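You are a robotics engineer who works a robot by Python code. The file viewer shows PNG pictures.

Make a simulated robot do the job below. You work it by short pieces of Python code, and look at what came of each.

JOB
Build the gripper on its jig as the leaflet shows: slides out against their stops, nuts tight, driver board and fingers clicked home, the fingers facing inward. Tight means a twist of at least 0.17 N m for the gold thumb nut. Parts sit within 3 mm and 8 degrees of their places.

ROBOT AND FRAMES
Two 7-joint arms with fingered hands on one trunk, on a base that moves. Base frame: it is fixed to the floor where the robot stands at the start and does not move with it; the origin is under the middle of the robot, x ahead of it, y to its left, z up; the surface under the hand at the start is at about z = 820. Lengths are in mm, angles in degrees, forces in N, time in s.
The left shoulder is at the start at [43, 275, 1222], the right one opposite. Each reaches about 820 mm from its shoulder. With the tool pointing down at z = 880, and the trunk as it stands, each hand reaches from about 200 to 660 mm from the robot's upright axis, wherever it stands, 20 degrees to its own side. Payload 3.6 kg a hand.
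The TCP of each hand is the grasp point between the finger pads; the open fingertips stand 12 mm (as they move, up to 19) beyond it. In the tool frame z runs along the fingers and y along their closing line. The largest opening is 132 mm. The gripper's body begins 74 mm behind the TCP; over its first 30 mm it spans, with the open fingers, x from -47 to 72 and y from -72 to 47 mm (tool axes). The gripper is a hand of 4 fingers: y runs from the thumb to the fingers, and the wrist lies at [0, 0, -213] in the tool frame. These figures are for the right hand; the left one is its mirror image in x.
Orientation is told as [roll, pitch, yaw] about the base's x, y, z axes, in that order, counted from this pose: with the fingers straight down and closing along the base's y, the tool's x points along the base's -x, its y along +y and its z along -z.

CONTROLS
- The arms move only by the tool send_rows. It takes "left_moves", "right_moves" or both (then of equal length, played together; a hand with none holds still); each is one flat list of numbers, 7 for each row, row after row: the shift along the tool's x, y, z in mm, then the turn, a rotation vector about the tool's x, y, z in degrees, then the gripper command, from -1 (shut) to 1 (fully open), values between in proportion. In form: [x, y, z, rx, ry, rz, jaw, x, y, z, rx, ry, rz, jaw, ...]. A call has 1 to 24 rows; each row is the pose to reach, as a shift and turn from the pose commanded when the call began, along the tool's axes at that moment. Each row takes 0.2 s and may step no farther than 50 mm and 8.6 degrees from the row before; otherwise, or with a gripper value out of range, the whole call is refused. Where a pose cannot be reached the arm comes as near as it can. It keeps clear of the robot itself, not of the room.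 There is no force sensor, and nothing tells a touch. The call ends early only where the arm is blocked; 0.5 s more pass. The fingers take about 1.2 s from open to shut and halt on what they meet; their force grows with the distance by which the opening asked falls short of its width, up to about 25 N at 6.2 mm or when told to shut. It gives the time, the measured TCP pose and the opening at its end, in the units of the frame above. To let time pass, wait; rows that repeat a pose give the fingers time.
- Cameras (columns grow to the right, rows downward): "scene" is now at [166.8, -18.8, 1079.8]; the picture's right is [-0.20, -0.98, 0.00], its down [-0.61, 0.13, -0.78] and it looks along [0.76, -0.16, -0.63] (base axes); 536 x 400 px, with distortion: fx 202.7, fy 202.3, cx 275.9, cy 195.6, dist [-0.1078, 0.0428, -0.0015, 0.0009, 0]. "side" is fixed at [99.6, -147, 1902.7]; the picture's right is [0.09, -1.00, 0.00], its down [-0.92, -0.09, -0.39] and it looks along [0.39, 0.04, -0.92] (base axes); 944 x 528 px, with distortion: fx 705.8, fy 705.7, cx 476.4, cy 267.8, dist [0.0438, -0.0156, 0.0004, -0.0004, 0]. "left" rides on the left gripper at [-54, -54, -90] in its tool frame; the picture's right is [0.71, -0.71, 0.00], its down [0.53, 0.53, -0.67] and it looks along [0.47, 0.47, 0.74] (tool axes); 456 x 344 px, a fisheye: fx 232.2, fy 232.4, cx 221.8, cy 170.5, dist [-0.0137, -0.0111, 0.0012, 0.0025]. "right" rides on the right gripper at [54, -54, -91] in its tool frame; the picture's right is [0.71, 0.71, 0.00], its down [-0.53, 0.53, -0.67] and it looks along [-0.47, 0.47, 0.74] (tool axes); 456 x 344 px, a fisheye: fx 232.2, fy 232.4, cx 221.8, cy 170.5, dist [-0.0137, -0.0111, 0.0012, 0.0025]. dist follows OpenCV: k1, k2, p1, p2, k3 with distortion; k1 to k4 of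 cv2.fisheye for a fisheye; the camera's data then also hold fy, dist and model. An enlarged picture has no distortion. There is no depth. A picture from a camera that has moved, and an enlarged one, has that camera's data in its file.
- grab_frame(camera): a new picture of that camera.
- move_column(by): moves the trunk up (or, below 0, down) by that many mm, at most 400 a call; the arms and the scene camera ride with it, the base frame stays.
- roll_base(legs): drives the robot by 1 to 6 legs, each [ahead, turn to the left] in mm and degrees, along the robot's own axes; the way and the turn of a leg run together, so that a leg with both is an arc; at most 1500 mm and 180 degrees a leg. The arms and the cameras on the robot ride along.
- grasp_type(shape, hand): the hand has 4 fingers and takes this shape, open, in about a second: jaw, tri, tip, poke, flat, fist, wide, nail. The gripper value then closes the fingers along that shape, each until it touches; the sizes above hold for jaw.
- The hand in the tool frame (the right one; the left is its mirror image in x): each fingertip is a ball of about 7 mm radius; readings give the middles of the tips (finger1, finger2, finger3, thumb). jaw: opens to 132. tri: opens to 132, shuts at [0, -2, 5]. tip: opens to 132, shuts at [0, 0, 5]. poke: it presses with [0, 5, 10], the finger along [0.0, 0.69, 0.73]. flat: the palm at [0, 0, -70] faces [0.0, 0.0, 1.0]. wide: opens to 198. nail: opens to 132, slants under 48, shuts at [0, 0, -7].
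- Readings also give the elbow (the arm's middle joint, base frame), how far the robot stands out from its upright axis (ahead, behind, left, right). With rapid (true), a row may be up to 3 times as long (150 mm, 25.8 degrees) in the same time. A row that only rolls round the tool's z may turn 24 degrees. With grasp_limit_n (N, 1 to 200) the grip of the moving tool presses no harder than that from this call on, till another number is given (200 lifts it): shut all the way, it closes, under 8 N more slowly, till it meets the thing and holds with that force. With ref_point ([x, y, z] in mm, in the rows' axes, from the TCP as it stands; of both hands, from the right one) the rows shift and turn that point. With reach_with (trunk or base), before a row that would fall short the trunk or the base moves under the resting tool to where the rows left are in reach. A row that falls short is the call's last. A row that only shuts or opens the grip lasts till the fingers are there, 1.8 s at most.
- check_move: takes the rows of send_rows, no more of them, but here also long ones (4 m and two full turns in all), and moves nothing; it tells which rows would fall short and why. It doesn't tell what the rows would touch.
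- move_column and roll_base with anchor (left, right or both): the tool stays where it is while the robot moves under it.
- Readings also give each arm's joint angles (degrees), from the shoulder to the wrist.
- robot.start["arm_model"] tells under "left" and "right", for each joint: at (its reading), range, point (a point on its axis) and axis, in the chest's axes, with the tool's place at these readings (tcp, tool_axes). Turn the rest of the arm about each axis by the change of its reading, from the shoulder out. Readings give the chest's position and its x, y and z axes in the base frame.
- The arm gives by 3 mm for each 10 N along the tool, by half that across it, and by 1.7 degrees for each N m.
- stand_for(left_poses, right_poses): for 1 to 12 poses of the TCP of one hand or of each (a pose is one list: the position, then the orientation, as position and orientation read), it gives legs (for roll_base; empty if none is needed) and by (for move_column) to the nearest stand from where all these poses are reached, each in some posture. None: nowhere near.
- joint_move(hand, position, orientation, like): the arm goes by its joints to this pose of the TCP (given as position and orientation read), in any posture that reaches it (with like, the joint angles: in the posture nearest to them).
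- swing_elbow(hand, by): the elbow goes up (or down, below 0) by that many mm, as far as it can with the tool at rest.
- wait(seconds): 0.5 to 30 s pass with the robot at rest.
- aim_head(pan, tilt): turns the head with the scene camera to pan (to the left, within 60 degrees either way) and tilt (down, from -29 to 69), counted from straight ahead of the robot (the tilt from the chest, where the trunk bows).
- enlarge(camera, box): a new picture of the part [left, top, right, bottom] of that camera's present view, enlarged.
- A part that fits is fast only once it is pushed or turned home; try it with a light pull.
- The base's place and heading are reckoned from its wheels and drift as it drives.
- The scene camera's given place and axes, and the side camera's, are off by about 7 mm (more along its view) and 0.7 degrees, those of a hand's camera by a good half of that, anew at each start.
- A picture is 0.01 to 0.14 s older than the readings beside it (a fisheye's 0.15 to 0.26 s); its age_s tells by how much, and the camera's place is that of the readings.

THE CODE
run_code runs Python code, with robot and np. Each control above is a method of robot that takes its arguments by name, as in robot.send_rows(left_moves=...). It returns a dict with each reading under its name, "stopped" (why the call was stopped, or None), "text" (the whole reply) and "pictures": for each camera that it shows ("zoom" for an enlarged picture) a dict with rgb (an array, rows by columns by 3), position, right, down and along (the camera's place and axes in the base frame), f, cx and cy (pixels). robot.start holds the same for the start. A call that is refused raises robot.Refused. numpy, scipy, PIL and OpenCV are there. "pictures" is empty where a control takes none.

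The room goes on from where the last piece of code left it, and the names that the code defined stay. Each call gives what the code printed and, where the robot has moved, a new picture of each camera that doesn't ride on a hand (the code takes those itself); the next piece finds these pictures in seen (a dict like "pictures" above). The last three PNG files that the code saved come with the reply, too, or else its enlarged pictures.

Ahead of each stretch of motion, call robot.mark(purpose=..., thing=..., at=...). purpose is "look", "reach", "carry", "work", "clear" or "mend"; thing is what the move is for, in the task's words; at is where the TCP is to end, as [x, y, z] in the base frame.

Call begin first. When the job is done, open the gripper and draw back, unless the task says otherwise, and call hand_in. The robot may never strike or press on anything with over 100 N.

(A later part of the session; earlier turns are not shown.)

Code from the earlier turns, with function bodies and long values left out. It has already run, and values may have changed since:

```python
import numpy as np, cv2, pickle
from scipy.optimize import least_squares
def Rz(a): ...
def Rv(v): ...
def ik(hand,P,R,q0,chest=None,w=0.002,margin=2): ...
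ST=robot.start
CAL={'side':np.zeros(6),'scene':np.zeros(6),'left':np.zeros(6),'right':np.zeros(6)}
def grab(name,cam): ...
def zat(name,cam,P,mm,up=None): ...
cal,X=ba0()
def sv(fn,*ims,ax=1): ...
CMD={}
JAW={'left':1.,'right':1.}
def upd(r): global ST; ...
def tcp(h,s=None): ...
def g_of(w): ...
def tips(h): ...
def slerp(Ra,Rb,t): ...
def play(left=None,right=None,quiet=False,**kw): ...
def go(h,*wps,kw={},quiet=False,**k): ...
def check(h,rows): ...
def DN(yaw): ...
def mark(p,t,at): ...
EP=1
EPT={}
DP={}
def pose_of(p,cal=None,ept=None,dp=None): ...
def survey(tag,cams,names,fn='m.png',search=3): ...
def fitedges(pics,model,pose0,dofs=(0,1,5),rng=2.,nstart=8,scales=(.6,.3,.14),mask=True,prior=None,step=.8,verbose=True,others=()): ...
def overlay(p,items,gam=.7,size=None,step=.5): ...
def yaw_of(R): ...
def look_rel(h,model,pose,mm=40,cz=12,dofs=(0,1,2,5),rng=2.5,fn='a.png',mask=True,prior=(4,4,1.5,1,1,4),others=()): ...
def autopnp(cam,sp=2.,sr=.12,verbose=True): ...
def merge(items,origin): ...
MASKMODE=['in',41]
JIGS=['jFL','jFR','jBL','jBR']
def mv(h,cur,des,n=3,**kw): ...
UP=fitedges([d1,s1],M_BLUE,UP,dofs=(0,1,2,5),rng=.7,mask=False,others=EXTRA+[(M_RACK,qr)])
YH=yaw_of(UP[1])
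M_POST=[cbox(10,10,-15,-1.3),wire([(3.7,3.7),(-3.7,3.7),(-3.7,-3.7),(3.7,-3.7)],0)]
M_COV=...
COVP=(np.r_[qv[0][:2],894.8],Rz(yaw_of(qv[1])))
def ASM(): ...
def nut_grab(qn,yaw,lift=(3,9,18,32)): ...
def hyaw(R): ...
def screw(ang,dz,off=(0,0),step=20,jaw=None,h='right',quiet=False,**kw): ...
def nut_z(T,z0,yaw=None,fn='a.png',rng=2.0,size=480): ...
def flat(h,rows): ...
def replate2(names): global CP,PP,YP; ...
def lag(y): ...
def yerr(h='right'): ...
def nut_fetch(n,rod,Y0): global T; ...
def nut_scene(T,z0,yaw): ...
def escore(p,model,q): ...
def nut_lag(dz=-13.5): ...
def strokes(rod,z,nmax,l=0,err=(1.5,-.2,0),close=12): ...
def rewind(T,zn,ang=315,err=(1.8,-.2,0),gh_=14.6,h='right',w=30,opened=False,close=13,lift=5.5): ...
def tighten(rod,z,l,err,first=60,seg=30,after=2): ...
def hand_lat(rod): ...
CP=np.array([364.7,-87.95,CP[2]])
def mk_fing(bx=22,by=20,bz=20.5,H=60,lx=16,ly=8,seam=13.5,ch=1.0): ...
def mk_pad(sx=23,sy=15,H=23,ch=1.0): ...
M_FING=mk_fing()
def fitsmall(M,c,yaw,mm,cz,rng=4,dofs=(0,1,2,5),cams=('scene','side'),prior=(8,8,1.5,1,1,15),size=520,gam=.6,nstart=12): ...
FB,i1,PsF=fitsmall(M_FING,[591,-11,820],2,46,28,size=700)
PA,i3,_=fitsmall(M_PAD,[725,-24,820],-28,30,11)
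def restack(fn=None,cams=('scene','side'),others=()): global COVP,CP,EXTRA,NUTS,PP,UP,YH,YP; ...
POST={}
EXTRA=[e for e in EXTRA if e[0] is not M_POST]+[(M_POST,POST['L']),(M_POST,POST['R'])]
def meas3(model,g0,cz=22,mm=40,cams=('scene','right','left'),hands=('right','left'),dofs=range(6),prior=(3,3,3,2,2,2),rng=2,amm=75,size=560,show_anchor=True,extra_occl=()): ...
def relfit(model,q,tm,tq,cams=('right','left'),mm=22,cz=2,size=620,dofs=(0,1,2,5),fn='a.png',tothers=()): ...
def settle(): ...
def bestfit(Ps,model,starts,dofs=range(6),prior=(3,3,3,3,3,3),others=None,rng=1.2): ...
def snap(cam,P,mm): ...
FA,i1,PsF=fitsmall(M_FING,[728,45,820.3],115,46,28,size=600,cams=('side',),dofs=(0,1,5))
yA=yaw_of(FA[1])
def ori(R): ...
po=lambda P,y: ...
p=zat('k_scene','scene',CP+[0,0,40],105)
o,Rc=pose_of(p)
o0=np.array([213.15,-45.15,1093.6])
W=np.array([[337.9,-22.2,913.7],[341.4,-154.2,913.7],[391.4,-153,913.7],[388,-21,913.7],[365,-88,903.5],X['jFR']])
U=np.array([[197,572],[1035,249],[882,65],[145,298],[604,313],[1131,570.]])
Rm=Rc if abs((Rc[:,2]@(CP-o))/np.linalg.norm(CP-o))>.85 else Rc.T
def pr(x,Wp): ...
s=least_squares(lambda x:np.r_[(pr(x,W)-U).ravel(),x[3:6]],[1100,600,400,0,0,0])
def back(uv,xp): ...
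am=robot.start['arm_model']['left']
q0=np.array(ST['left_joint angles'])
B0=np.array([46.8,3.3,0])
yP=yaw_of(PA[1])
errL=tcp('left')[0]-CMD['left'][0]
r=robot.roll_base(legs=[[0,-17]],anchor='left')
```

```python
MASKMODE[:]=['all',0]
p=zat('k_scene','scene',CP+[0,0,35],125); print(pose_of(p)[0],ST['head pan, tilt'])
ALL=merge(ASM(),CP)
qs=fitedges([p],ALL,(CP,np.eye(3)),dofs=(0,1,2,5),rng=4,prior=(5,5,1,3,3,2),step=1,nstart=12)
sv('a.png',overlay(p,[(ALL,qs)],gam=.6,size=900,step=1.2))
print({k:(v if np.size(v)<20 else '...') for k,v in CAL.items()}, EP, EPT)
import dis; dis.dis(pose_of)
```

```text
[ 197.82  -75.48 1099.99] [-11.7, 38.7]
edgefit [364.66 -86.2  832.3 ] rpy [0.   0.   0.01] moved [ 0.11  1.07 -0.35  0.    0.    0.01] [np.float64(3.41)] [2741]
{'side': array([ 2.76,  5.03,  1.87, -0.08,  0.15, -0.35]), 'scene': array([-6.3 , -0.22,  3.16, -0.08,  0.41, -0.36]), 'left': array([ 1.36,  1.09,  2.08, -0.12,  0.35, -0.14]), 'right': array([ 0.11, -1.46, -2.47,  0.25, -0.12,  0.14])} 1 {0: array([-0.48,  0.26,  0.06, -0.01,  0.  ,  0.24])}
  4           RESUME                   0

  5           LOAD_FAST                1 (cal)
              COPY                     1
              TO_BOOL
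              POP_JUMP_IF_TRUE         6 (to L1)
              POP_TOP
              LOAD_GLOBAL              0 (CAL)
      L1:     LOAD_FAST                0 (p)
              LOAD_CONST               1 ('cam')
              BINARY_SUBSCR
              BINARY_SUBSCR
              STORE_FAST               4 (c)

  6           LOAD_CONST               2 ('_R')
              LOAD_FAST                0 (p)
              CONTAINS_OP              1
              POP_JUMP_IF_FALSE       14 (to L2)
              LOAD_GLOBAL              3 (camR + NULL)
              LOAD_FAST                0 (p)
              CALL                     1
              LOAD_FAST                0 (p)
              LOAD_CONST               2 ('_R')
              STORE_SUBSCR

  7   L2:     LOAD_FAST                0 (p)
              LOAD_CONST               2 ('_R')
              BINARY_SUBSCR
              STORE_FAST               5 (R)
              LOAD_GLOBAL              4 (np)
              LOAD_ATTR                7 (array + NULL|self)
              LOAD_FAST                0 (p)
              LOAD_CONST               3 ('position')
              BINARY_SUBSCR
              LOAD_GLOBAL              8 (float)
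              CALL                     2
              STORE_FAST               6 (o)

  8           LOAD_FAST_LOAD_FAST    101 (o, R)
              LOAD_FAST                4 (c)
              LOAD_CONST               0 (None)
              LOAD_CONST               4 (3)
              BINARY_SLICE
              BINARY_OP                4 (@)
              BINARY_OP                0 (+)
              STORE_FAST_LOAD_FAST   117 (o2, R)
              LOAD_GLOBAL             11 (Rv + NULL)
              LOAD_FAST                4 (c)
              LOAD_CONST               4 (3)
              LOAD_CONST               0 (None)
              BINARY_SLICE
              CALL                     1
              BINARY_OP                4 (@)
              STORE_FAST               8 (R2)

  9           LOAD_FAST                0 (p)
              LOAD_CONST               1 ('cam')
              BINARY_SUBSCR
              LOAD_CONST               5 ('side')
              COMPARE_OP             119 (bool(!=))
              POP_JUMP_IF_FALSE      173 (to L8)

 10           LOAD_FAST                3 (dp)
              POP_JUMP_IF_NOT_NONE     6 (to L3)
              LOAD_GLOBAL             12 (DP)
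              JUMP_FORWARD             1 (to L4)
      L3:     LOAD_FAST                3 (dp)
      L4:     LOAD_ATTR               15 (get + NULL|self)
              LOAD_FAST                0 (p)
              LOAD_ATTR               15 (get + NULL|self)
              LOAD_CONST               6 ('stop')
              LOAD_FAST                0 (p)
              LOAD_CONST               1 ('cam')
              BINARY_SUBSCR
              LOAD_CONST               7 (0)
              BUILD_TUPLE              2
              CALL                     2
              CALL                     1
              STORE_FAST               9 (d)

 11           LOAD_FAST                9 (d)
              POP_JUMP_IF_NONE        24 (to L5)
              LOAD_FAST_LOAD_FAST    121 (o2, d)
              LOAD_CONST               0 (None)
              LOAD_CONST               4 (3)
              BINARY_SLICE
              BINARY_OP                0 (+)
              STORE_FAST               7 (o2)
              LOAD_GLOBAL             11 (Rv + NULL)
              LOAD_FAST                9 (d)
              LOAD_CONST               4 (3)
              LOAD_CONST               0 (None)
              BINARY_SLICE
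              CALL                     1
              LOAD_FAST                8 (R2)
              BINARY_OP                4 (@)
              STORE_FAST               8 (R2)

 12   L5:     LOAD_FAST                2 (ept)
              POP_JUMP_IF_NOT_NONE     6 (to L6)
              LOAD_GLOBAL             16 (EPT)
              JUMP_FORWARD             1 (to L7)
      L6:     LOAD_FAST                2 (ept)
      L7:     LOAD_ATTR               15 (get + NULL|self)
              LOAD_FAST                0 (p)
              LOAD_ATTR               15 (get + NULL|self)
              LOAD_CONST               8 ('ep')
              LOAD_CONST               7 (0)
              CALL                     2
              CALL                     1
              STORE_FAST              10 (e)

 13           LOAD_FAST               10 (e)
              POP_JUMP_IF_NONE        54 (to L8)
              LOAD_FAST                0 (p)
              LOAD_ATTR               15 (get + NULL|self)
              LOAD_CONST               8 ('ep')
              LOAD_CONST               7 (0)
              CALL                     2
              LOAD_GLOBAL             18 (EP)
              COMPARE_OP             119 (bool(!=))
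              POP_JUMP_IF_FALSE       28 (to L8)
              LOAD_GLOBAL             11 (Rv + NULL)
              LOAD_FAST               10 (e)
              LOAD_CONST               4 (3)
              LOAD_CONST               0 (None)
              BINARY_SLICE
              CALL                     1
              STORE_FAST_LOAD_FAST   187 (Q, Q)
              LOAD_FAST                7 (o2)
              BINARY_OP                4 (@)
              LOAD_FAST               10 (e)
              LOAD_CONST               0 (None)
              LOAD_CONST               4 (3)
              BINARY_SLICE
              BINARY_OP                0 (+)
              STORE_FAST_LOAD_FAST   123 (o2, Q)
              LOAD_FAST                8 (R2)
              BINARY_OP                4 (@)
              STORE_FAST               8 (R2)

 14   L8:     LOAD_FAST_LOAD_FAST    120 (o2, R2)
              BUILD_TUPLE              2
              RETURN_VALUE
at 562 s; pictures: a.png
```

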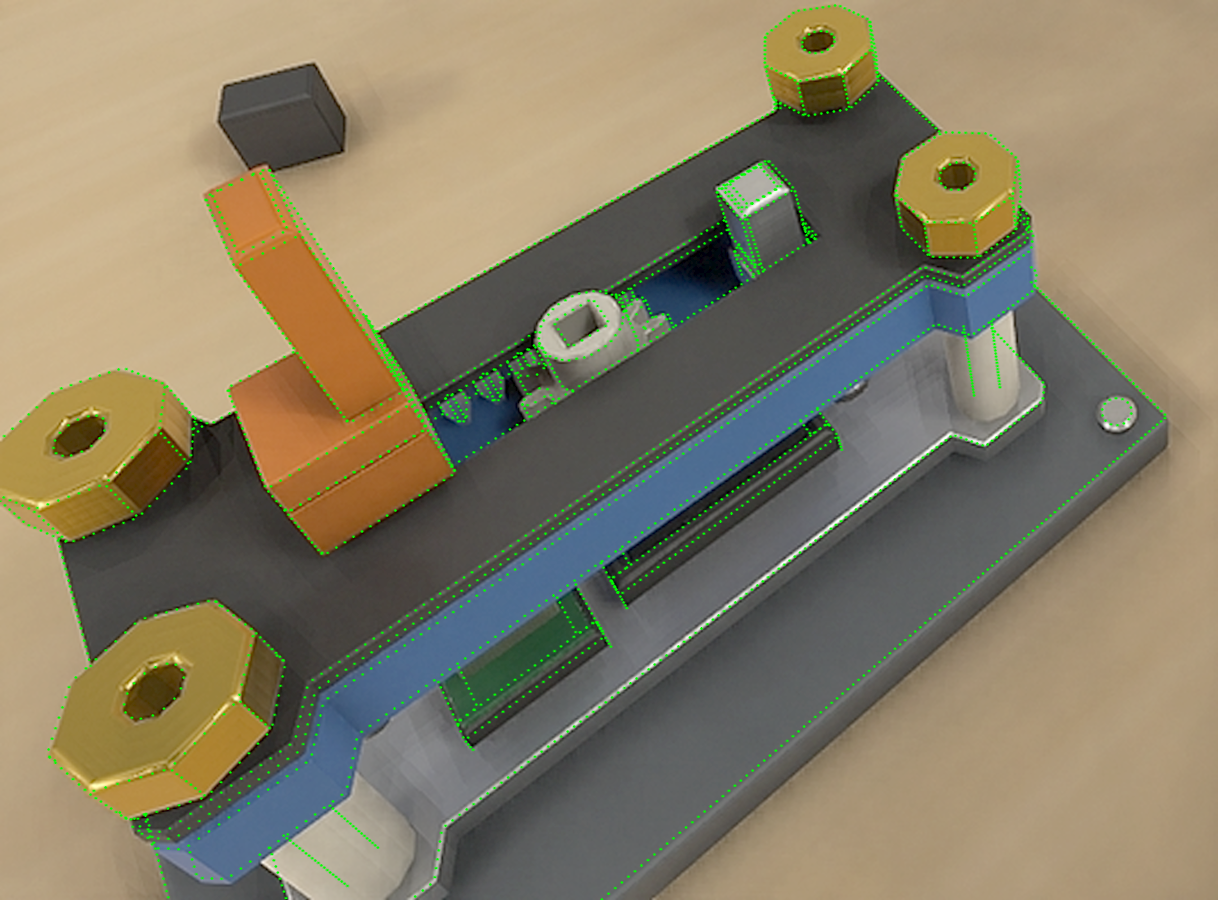

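```python
_pose_of0=pose_of; ODO=-(qs[0]-CP); print(ODO)
def pose_of(p,cal=None,ept=None,dp=None):
    o,R=_pose_of0(p,cal,ept,dp)
    return (o,R) if p['cam']=='side' or p.get('stop',('',0))[1]<562 else (o+ODO,R)
CMD['left']=(tcp('left')[0]-errL,DN(75.1)); CMD['right']=(tcp('right')[0]-[2,0,-2],DN(103.1))
survey('s',['scene'],JIGS,search=1.5,fn=None); autopnp('scene')
ims=[]
c=UP[0]+UP[1]@[0,-36.5,0]; c[2]=911.8
Ps=[zat('f_'+n,n,c+[0,0,-4],18*(1.4 if n=='side' else 1)) for n in ('scene','side')]
q=fitedges(Ps,M_POST,(c,Rz(YH)),dofs=(0,1,2),rng=1.5,prior=(2,2,1,1,1,1),others=[(M_COV,COVP)],step=.4,nstart=8); POST['R']=q
print(UP[1].T@(q[0]-UP[0])); ims+=[overlay(p,[(M_POST,q),(M_COV,COVP)],gam=.6,size=400,step=.6) for p in Ps]
EXTRA=[e for e in EXTRA if e[0] is not M_POST]+[(M_POST,POST['R'])]
sv('a.png',*ims)
FA,i1,PsF=fitsmall(M_FING,FA[0],yA,46,28,size=520,rng=2); sv('b.png',*i1); yA=yaw_of(FA[1])
p=grab('right'); sv('c.png',overlay(p,[(merge(ASM(),CP),(CP,np.eye(3)))],size=600,step=3))
```

```text
[-0.11 -1.07  0.35]
pnp scene dp [ 0.13  0.07 -0.09  0.02 -0.   -0.02] +- [0.25 0.26 0.3 ] used {'jFL': 0.6, 'jFR': 0.6}
edgefit [ 366.41 -123.95  911.98] rpy [0.   0.   1.67] moved [0.3  0.59 0.18 0.   0.   0.  ] [np.float64(4.81), np.float64(4.38)] [302, 288]
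[  0.32 -35.92  33.48]
edgefit [728.9   47.45 820.29] rpy [  0.     0.   118.34] moved [-0.05  0.26 -0.01  0.    0.   -0.51] [np.float64(3.26), np.float64(2.63)] [661, 798]
Traceback (most recent call last):
  File "code255", line 15, in <module>
    p=grab('right'); sv('c.png',overlay(p,[(merge(ASM(),CP),(CP,np.eye(3)))],size=600,step=3))
TypeError: grab() missing 1 required positional argument: 'cam'
at 562 s; pictures: a.png, b.png
```

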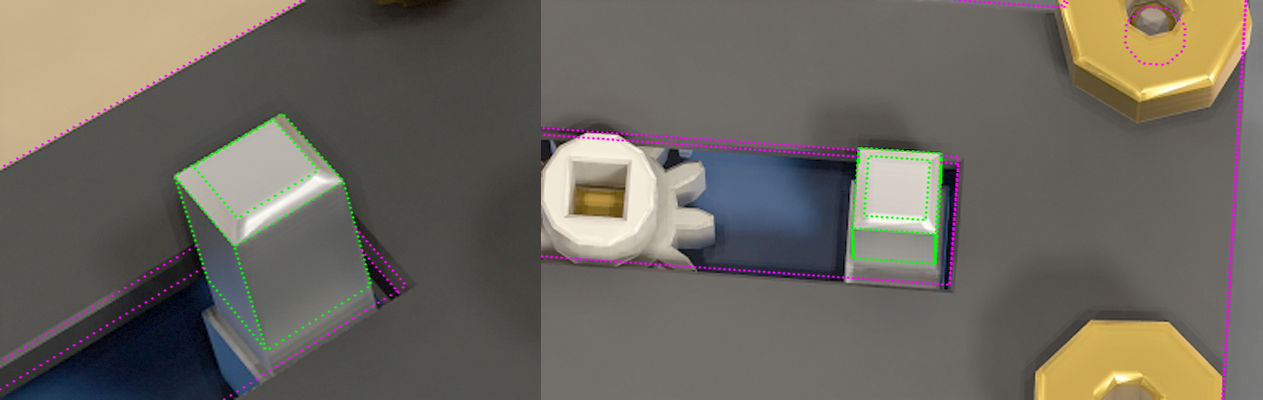

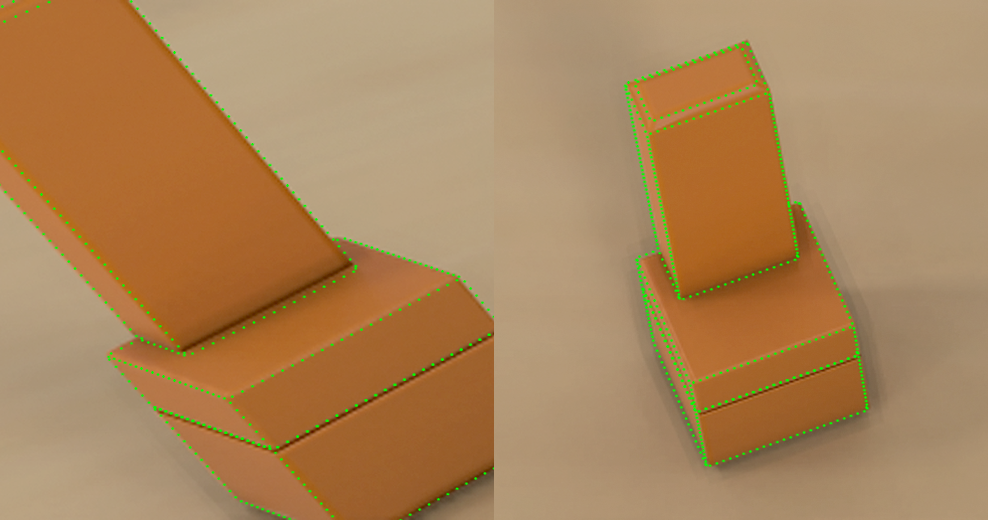

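```python
c=FA[0].copy(); c[2]=820; yh=yA-90
check('left',[(c+[0,0,90],DN(yh),0),(c+[0,0,18],DN(yh),0),(c+[-30,0,170],DN(yh),0),(POST['R'][0]+[0,0,80],DN(91.6),0),(POST['R'][0]+[0,0,-3],DN(91.6),0)])
mark('reach','finger',c+[0,0,18])
go('left',(c+[-30,0,125],DN(yh),g_of(42)),(c+[0,1,88],DN(yh),g_of(42)),(c+[0,1,42],DN(yh),g_of(42)),v=42,w=8.3,blend=14); settle()
q,im=look_rel('left',M_FING,(c+[0,1,0],FA[1]),mm=45,cz=22,dofs=(0,1,2,5),rng=3,prior=(4,4,1.5,1,1,4),fn='a.png'); print(q[0]-c,yaw_of(q[1]))
sv('c.png',overlay(zat('k_right','right',POST['R'][0]+[0,0,15],70),[(merge(ASM(),CP),(CP,np.eye(3)))],size=500,step=2))
```

```text
left 5 rows: every row is in reach
left t=565.7 P [728.6  47.  861.7] o [ 0.1  0.1 28.6] meas-cmd [-0.3  -1.45 -0.3 ] [0.04 0.14 0.26] w 42.3 q [ 71  47 -87  56 -84  68 -10]
edgefit [729.98  48.24 821.5 ] rpy [  0.     0.   119.83] moved [ 1.07 -0.21  1.5   0.    0.    1.49] [np.float64(2.76)] [583]
[1.07 0.79 1.5 ] 119.8287473801725
at 566 s; pictures: scene, side, a.png, c.png
```

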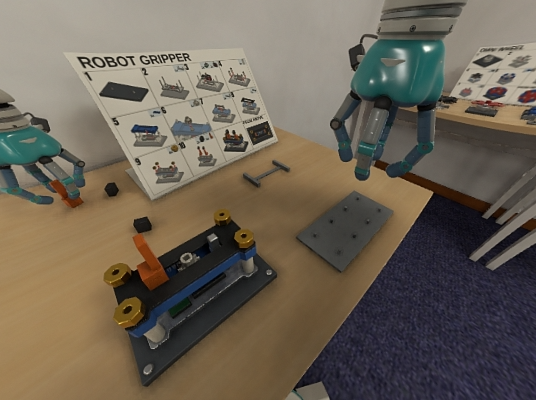

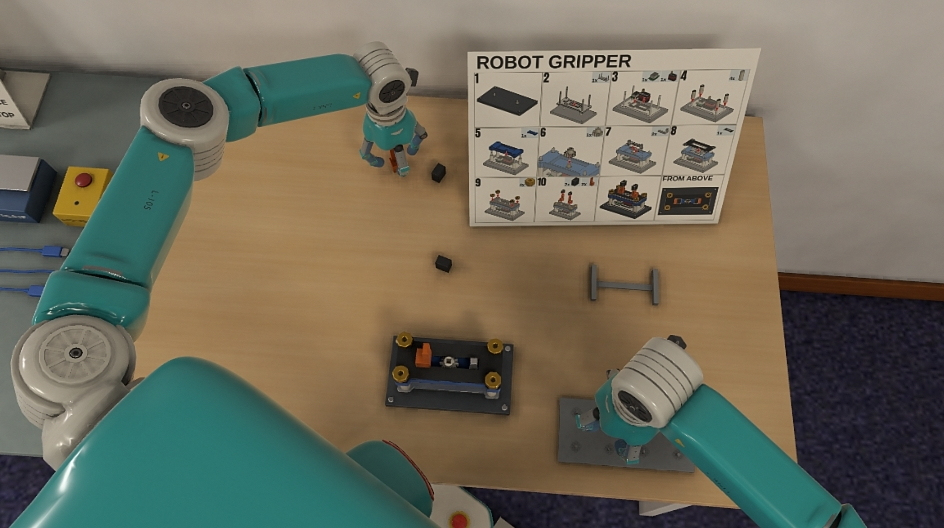

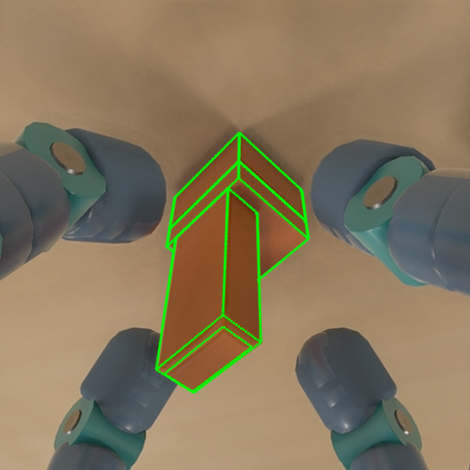

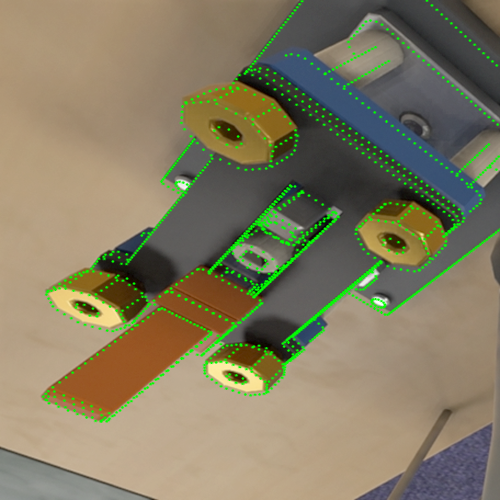

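```python
yf=119.0; c=q[0].copy()
go('left',(c+[0,0,18.0],DN(yf-90),g_of(32)),n=3,quiet=True)
play(left=[(*CMD['left'],g_of(12))]*2,quiet=True,grasp_limit_n=200); print(tips('left').round(1).tolist(),ST['left_grip_width'])
P,R=CMD['left']; mark('carry','finger',POST['R'][0]+[0,0,25])
play(left=[(P+[0,0,z],R,JAW['left']) for z in (3,9,18,32)],quiet=True)
q2,im=look_rel('left',M_FING,(c+[0,0,33.5],Rz(yf)),mm=45,cz=26,dofs=range(6),rng=1.5,prior=(2,2,1.5,3,3,4),fn='a.png'); off=q2[0]-CMD['left'][0]; print(off,ST['left_grip_width'],tips('left').round(1).tolist())
```

```text
[[-13.5, -0.3, 3.9], [-0.2, 15.1, 3.6], [12.3, -0.3, 4.7], [0.9, -14.0, 3.8]] 19.0
edgefit [730.15  48.45 855.72] rpy [ -0.23   1.39 119.46] moved [ 0.17  0.22  0.71 -1.1  -0.88  0.47] [np.float64(3.44)] [494]
[  0.17   0.22 -15.79] 19.0 [[-13.5, -0.3, 3.9], [-0.2, 15.1, 3.6], [12.3, -0.3, 4.7], [0.9, -14.0, 3.8]]
at 570 s; pictures: scene, side, a.png
```

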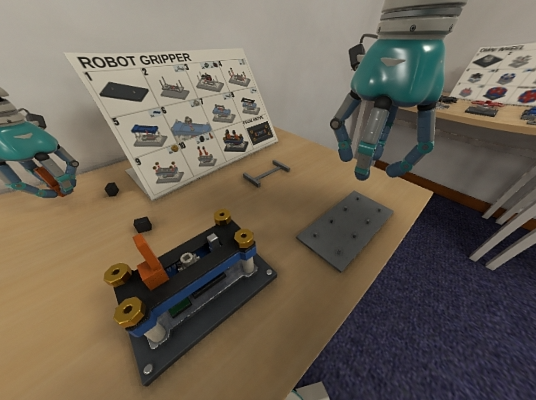

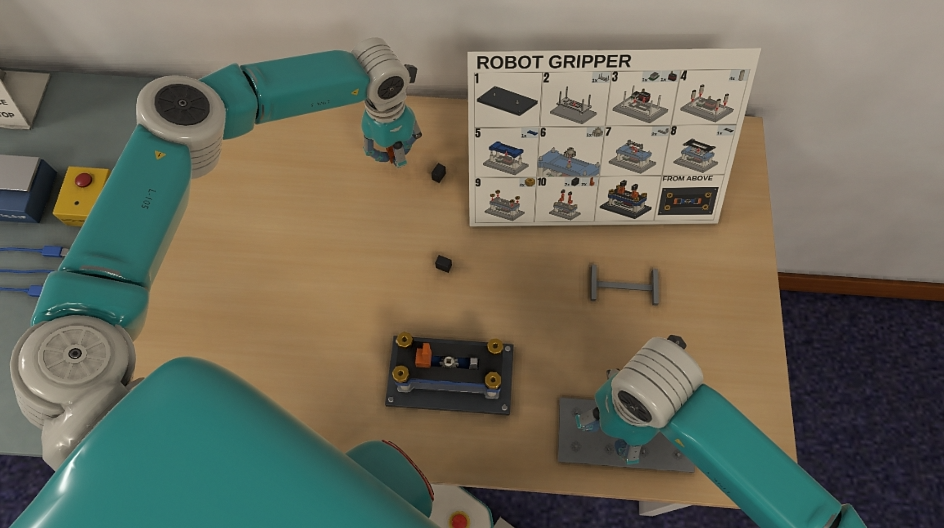

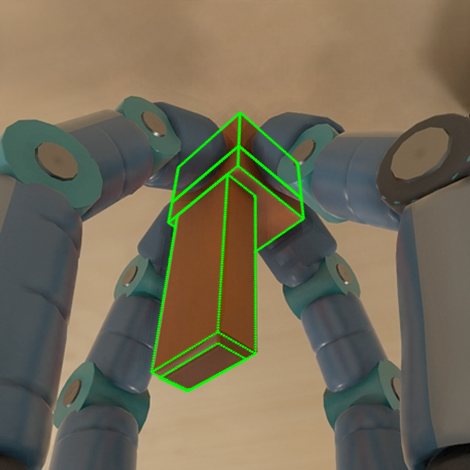

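```python
P,R=CMD['left']; DES=(POST['R'][0]+[0,0,7.5],Rz(YH+180)); Q=DES[1]@q2[1].T; Rn=Q@R; Pn=DES[0]-Q@off+[.3,1.5,.8]
go('left',([705,45,935],slerp(R,Rn,.15)),([570,-5,965],slerp(R,Rn,.6)),(Pn+[45,0,30],Rn),(Pn+[4,0,16],Rn),(Pn,Rn),v=42,blend=25); settle()
g0=(tcp('left')[0]+Q@off+ODO+[-.5,-.5,-1],DES[1])
q=meas3(M_FING,g0,rng=2.5); print(q[0]-POST['R'][0])
```

```text
left t=572.7 P [ 365.1 -123.4  934.8] o [ 1.7  0.2 91.4] meas-cmd [-2.11 -0.77 -1.26] [0.03 0.31 0.19] w 19.2 q [ 89  28 -91 108 -93  71 129]
anchor right shift [-0.44  4.16 -1.06] ('true-cmd', array([ 1.1 ,  0.7 , -2.98]))
anchor left shift [-0.87 -0.05 -0.78] ('true-cmd', array([-2.37, -1.52, -2.69]))
edgefit [ 364.8  -123.64  917.71] rpy [  -0.14    0.67 -179.75] moved [ 0.7   0.96 -0.86  0.15 -0.67 -1.42] [np.float64(2.1), np.float64(2.22), np.float64(2.66)] [745, 746, 759]
[-1.61  0.32  5.73]
at 573 s; pictures: scene, side, b.png, c.png, a.png
```

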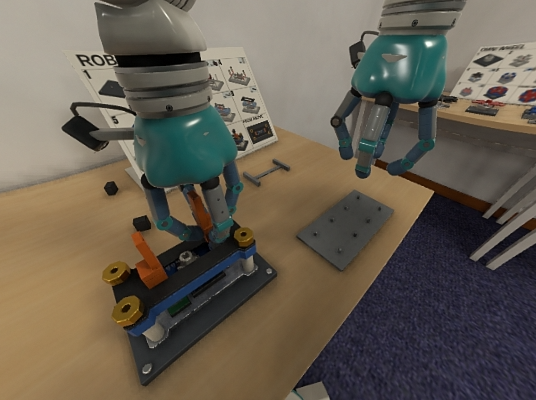

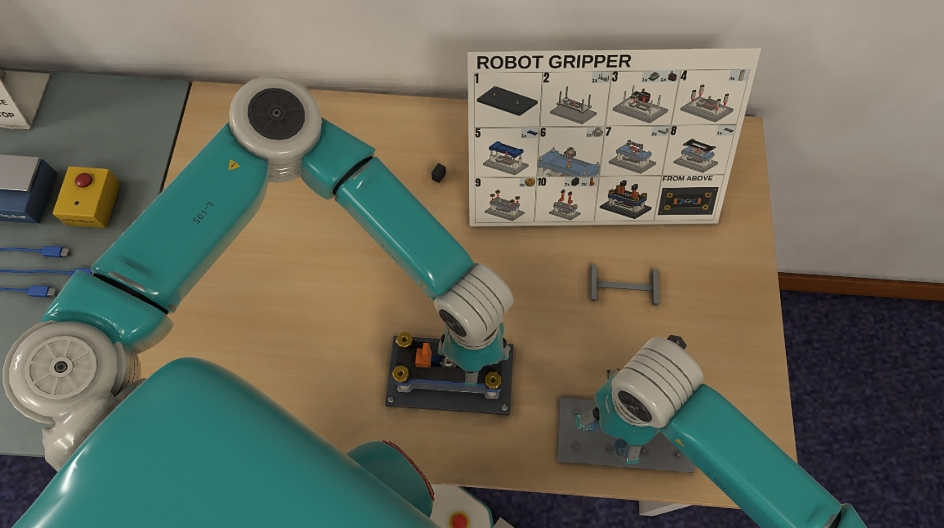

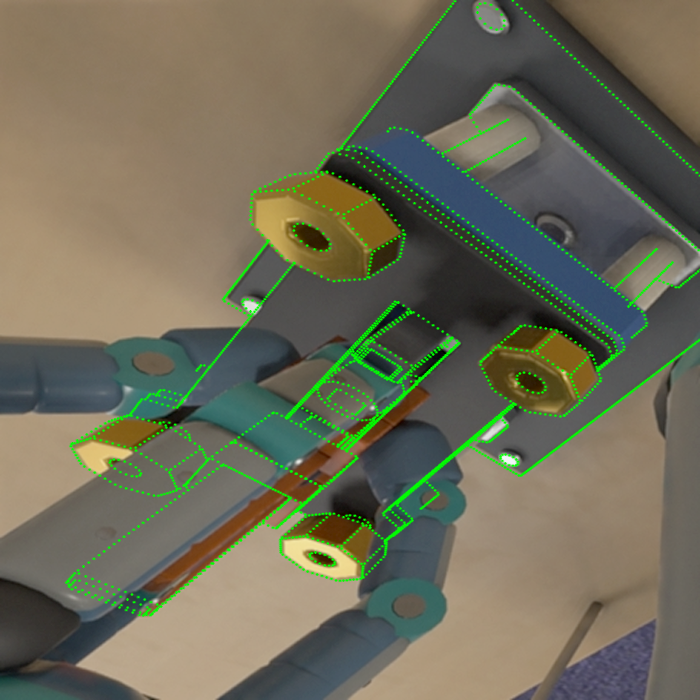

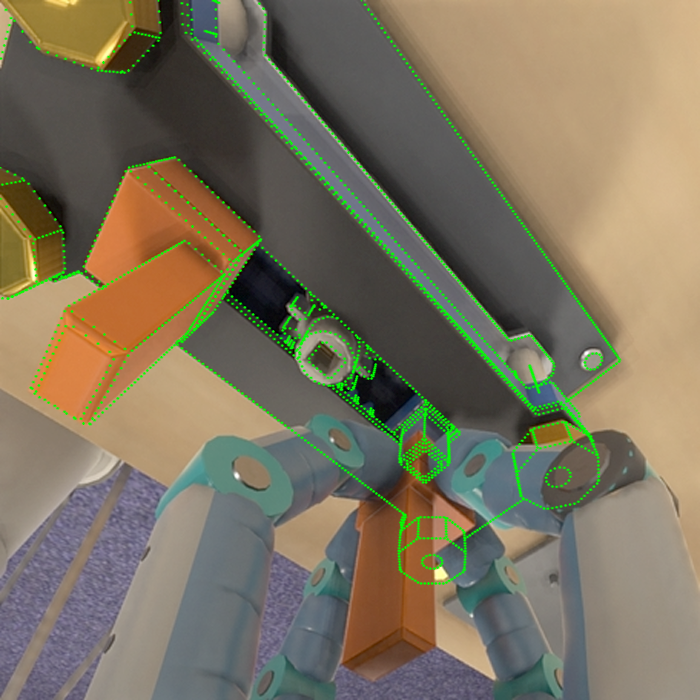

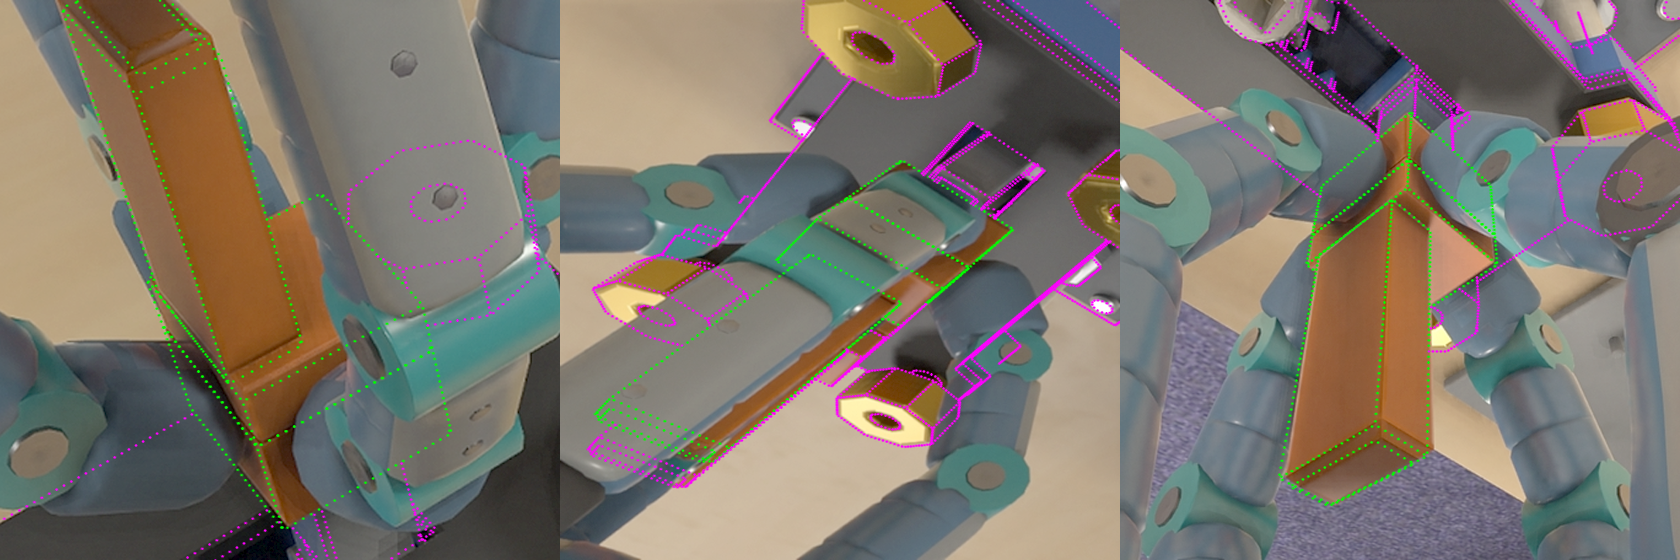

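```python
def refine(model,q,cz=25,mm=42,cams=('scene','right','left'),fn='a.png',size=600):
    Ps=[zat('k_'+k,k,q[0]+[0,0,cz],mm*(1.15 if k=='scene' else 1)) for k in cams]
    q=bestfit(Ps,model,[(q[0]+d,Rv(r)@q[1]) for d in (np.zeros(3),np.array([.6,0,.4])) for r in ([0,0,0],[0,1.2,1],[0,-1.2,1],[1,0,1],[-1,0,1])],rng=.8)
    ims=[overlay(p,[(model,q),(merge(ASM(),CP),(CP,np.eye(3)))],gam=.6,size=size,step=.9) for p in Ps]
    if fn: sv(fn,*[i[:,max(0,(i.shape[1]-size)//2):(i.shape[1]+size)//2] for i in ims])
    return q
q=refine(M_FING,q); print(q[0]-POST['R'][0])
m,t=relfit(M_FING,q,M_POST,POST['R'],fn='b.png')
```

```text
best 13.93 [ 364.9  -123.23  917.4 ] [  -1.     0.8 -179.4]
[-1.52  0.72  5.42]
edgefit [ 366.64 -123.32  911.47] rpy [0.   0.   1.67] moved [ 0.22  0.63 -0.51  0.    0.    0.  ] [np.float64(3.54), np.float64(2.23)] [236, 119]
edgefit [ 365.02 -123.1   917.86] rpy [  -0.99    0.78 -179.67] moved [ 0.13  0.13  0.46  0.    0.   -0.22] [np.float64(3.04), np.float64(2.92)] [851, 726]
rel [-1.61  0.22  6.39]
at 573 s; pictures: a.png, b.png
```

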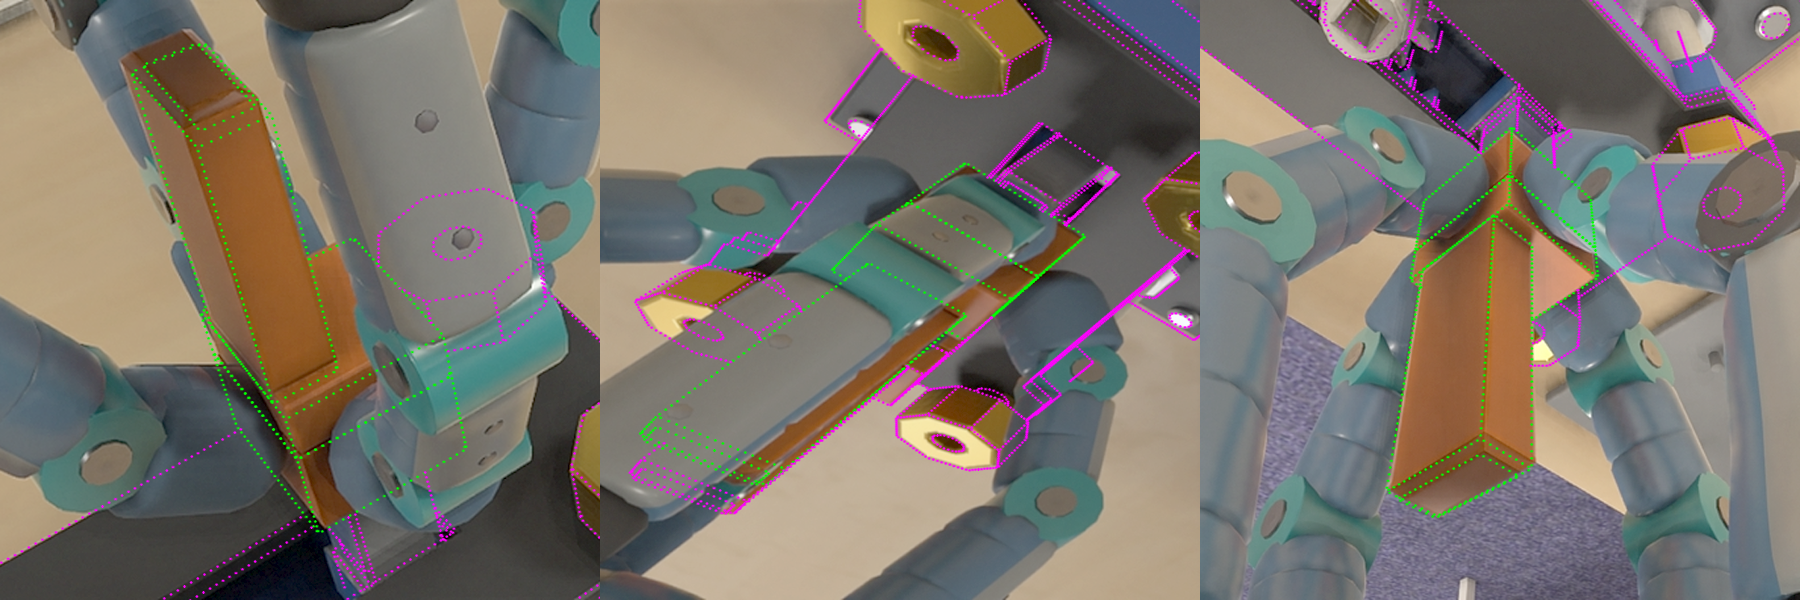

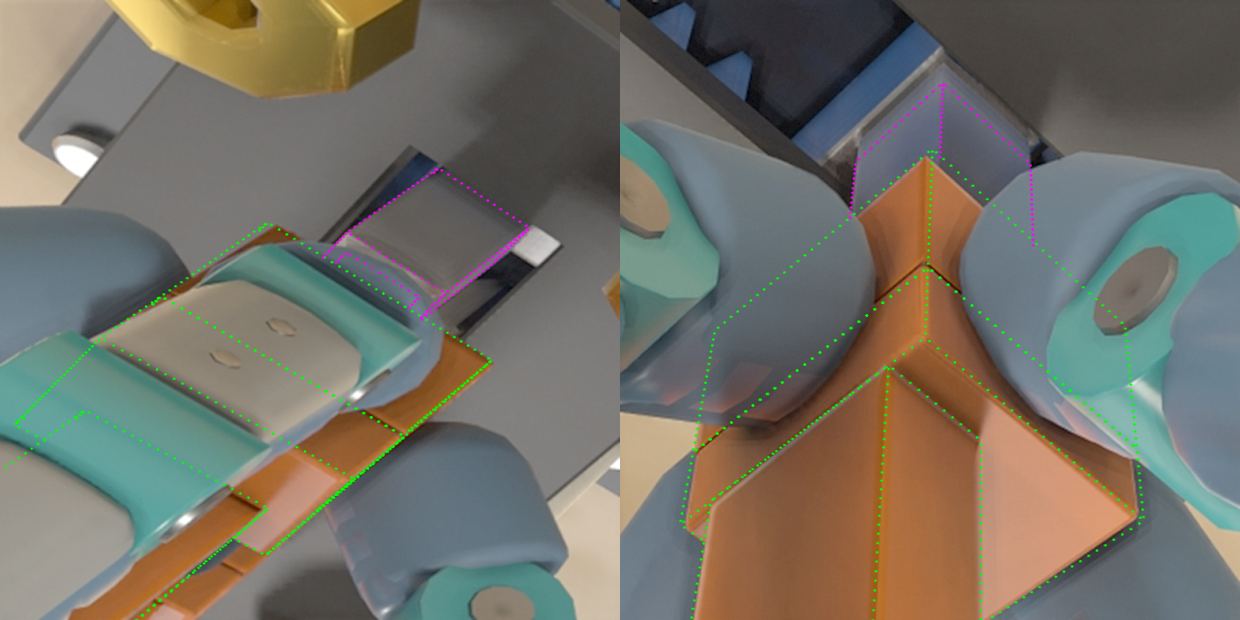

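```python
cur=(q[0]+[0,-.2,.4],q[1]); des=(POST['R'][0]+[0,-.1,1.8],Rv([0,.4,0])@Rz(YH+180))
mv('left',cur,des,n=3,quiet=True); settle()
q=meas3(M_FING,des,rng=1.5,show_anchor=False); q=refine(M_FING,q); print(q[0]-POST['R'][0],CMD['left'][0],tcp('left')[0])
m,t=relfit(M_FING,q,M_POST,POST['R'],fn='b.png')
```

```text
anchor right shift [-0.4   4.06 -0.98] ('true-cmd', array([ 1.14,  0.59, -2.9 ]))
anchor left shift [-0.73  0.4  -2.73] ('true-cmd', array([-2.32, -0.79, -2.44]))
edgefit [ 366.45 -123.32  914.65] rpy [   0.58   -1.01 -178.43] moved [ 0.03  0.73  0.87 -0.61  0.59 -0.1 ] [np.float64(2.33), np.float64(2.08), np.float64(2.66)] [740, 765, 738]
best 13.13 [ 366.41 -122.66  914.27] [  -0.2   -1.2 -178.6]
[-0.01  1.29  2.29] [ 369.07 -122.94  932.03] [ 366.6 -124.1  931.4]
edgefit [ 366.57 -125.02  912.69] rpy [0.   0.   1.67] moved [ 0.15 -1.07  0.71  0.    0.    0.  ] [np.float64(3.32), np.float64(2.25)] [189, 75]
edgefit [ 366.52 -122.86  914.53] rpy [  -0.16   -1.2  -179.35] moved [ 0.11 -0.2   0.25  0.    0.   -0.77] [np.float64(2.83), np.float64(2.56)] [834, 717]
rel [-0.05  2.17  1.84]
at 575 s; pictures: scene, side, a.png, b.png
```

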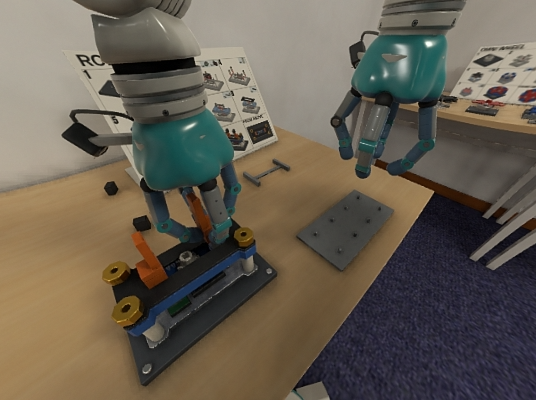

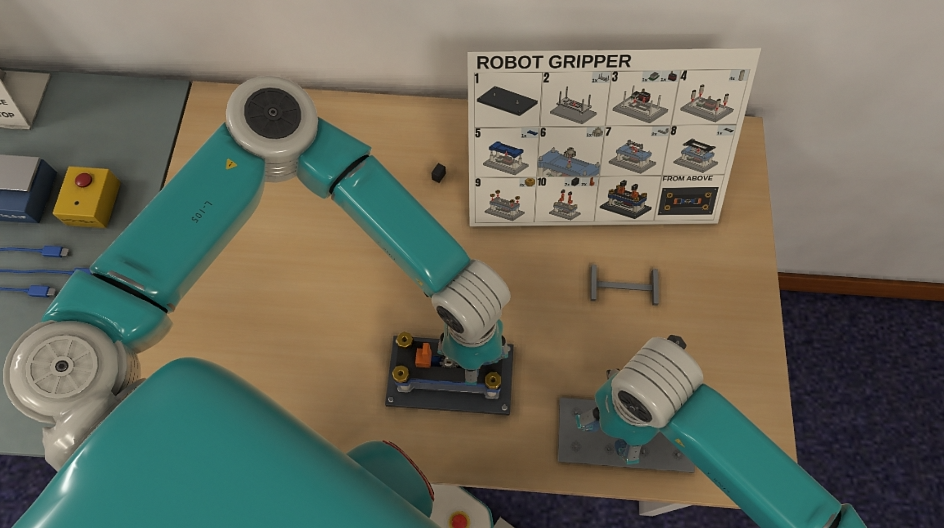

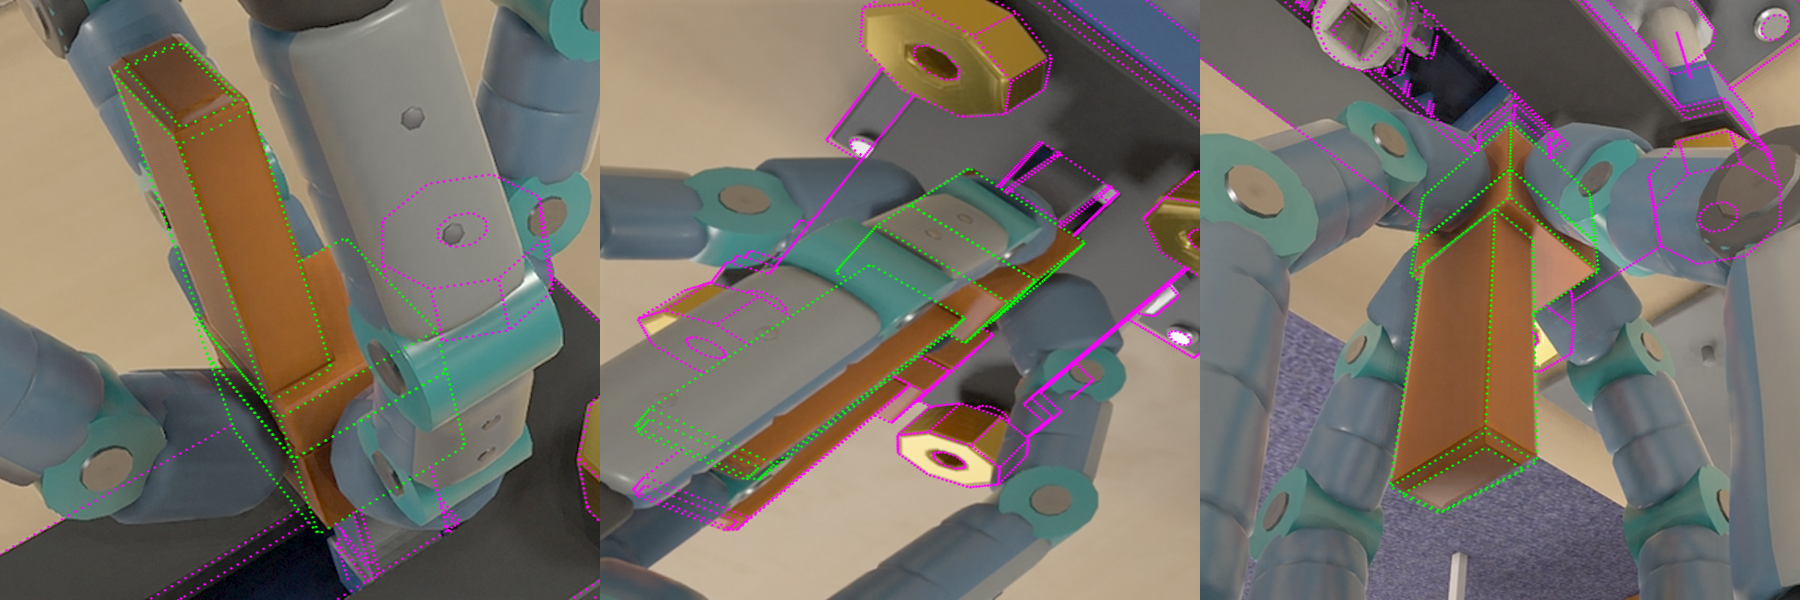

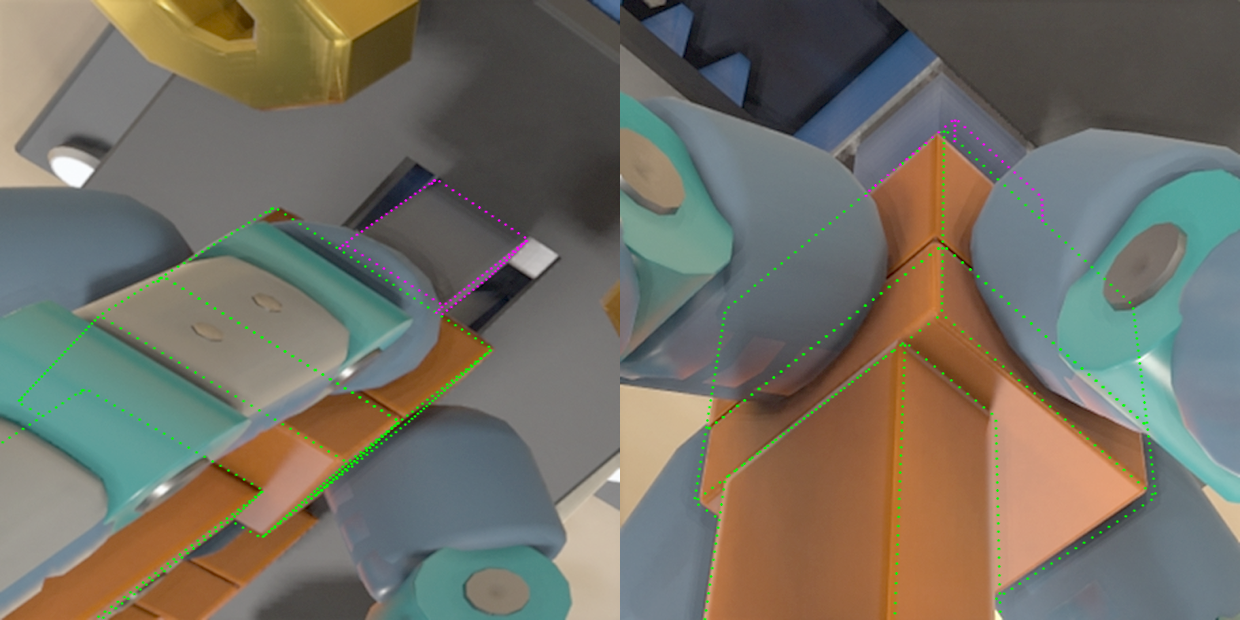

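```python
P,R=CMD['left']; mark('work','finger',POST['R'][0]+[0,0,5]); d=np.array([0,-1.0,0])
play(left=[(P+d+[0,0,-1],R,JAW['left']),(P+d+[0,0,-3.5],R,JAW['left']),(P+d+[0,0,-6],R,JAW['left']),(P+d+[0,0,-9],R,JAW['left'])],quiet=True); settle()
g=(np.r_[POST['R'][0][:2],q[0][2]-9],Rz(YH+180))
q=meas3(M_FING,g,rng=1.5,show_anchor=False); q=refine(M_FING,q); print(q[0]-POST['R'][0],CMD['left'][0],tcp('left')[0],ST['left_grip_width'])
```

```text
anchor right shift [-0.58  3.83 -0.74] ('true-cmd', array([ 1.05,  0.36, -2.66]))
anchor left shift [-1.19  0.53 -1.93] ('true-cmd', array([-1.58, -0.28, -2.83]))
edgefit [ 367.91 -123.21  905.8 ] rpy [  -0.17    1.48 -178.  ] moved [ 1.49  0.74  0.52  0.22 -1.47  0.32] [np.float64(2.22), np.float64(1.74), np.float64(2.98)] [720, 646, 726]
best 13.62 [ 367.86 -123.1   905.71] [  -0.3    1.3 -177.8]
[ 1.44  0.85 -6.27] [ 369.07 -123.94  923.03] [ 367.7 -123.3  922.5] 17.9
at 576 s; pictures: scene, side, a.png
```

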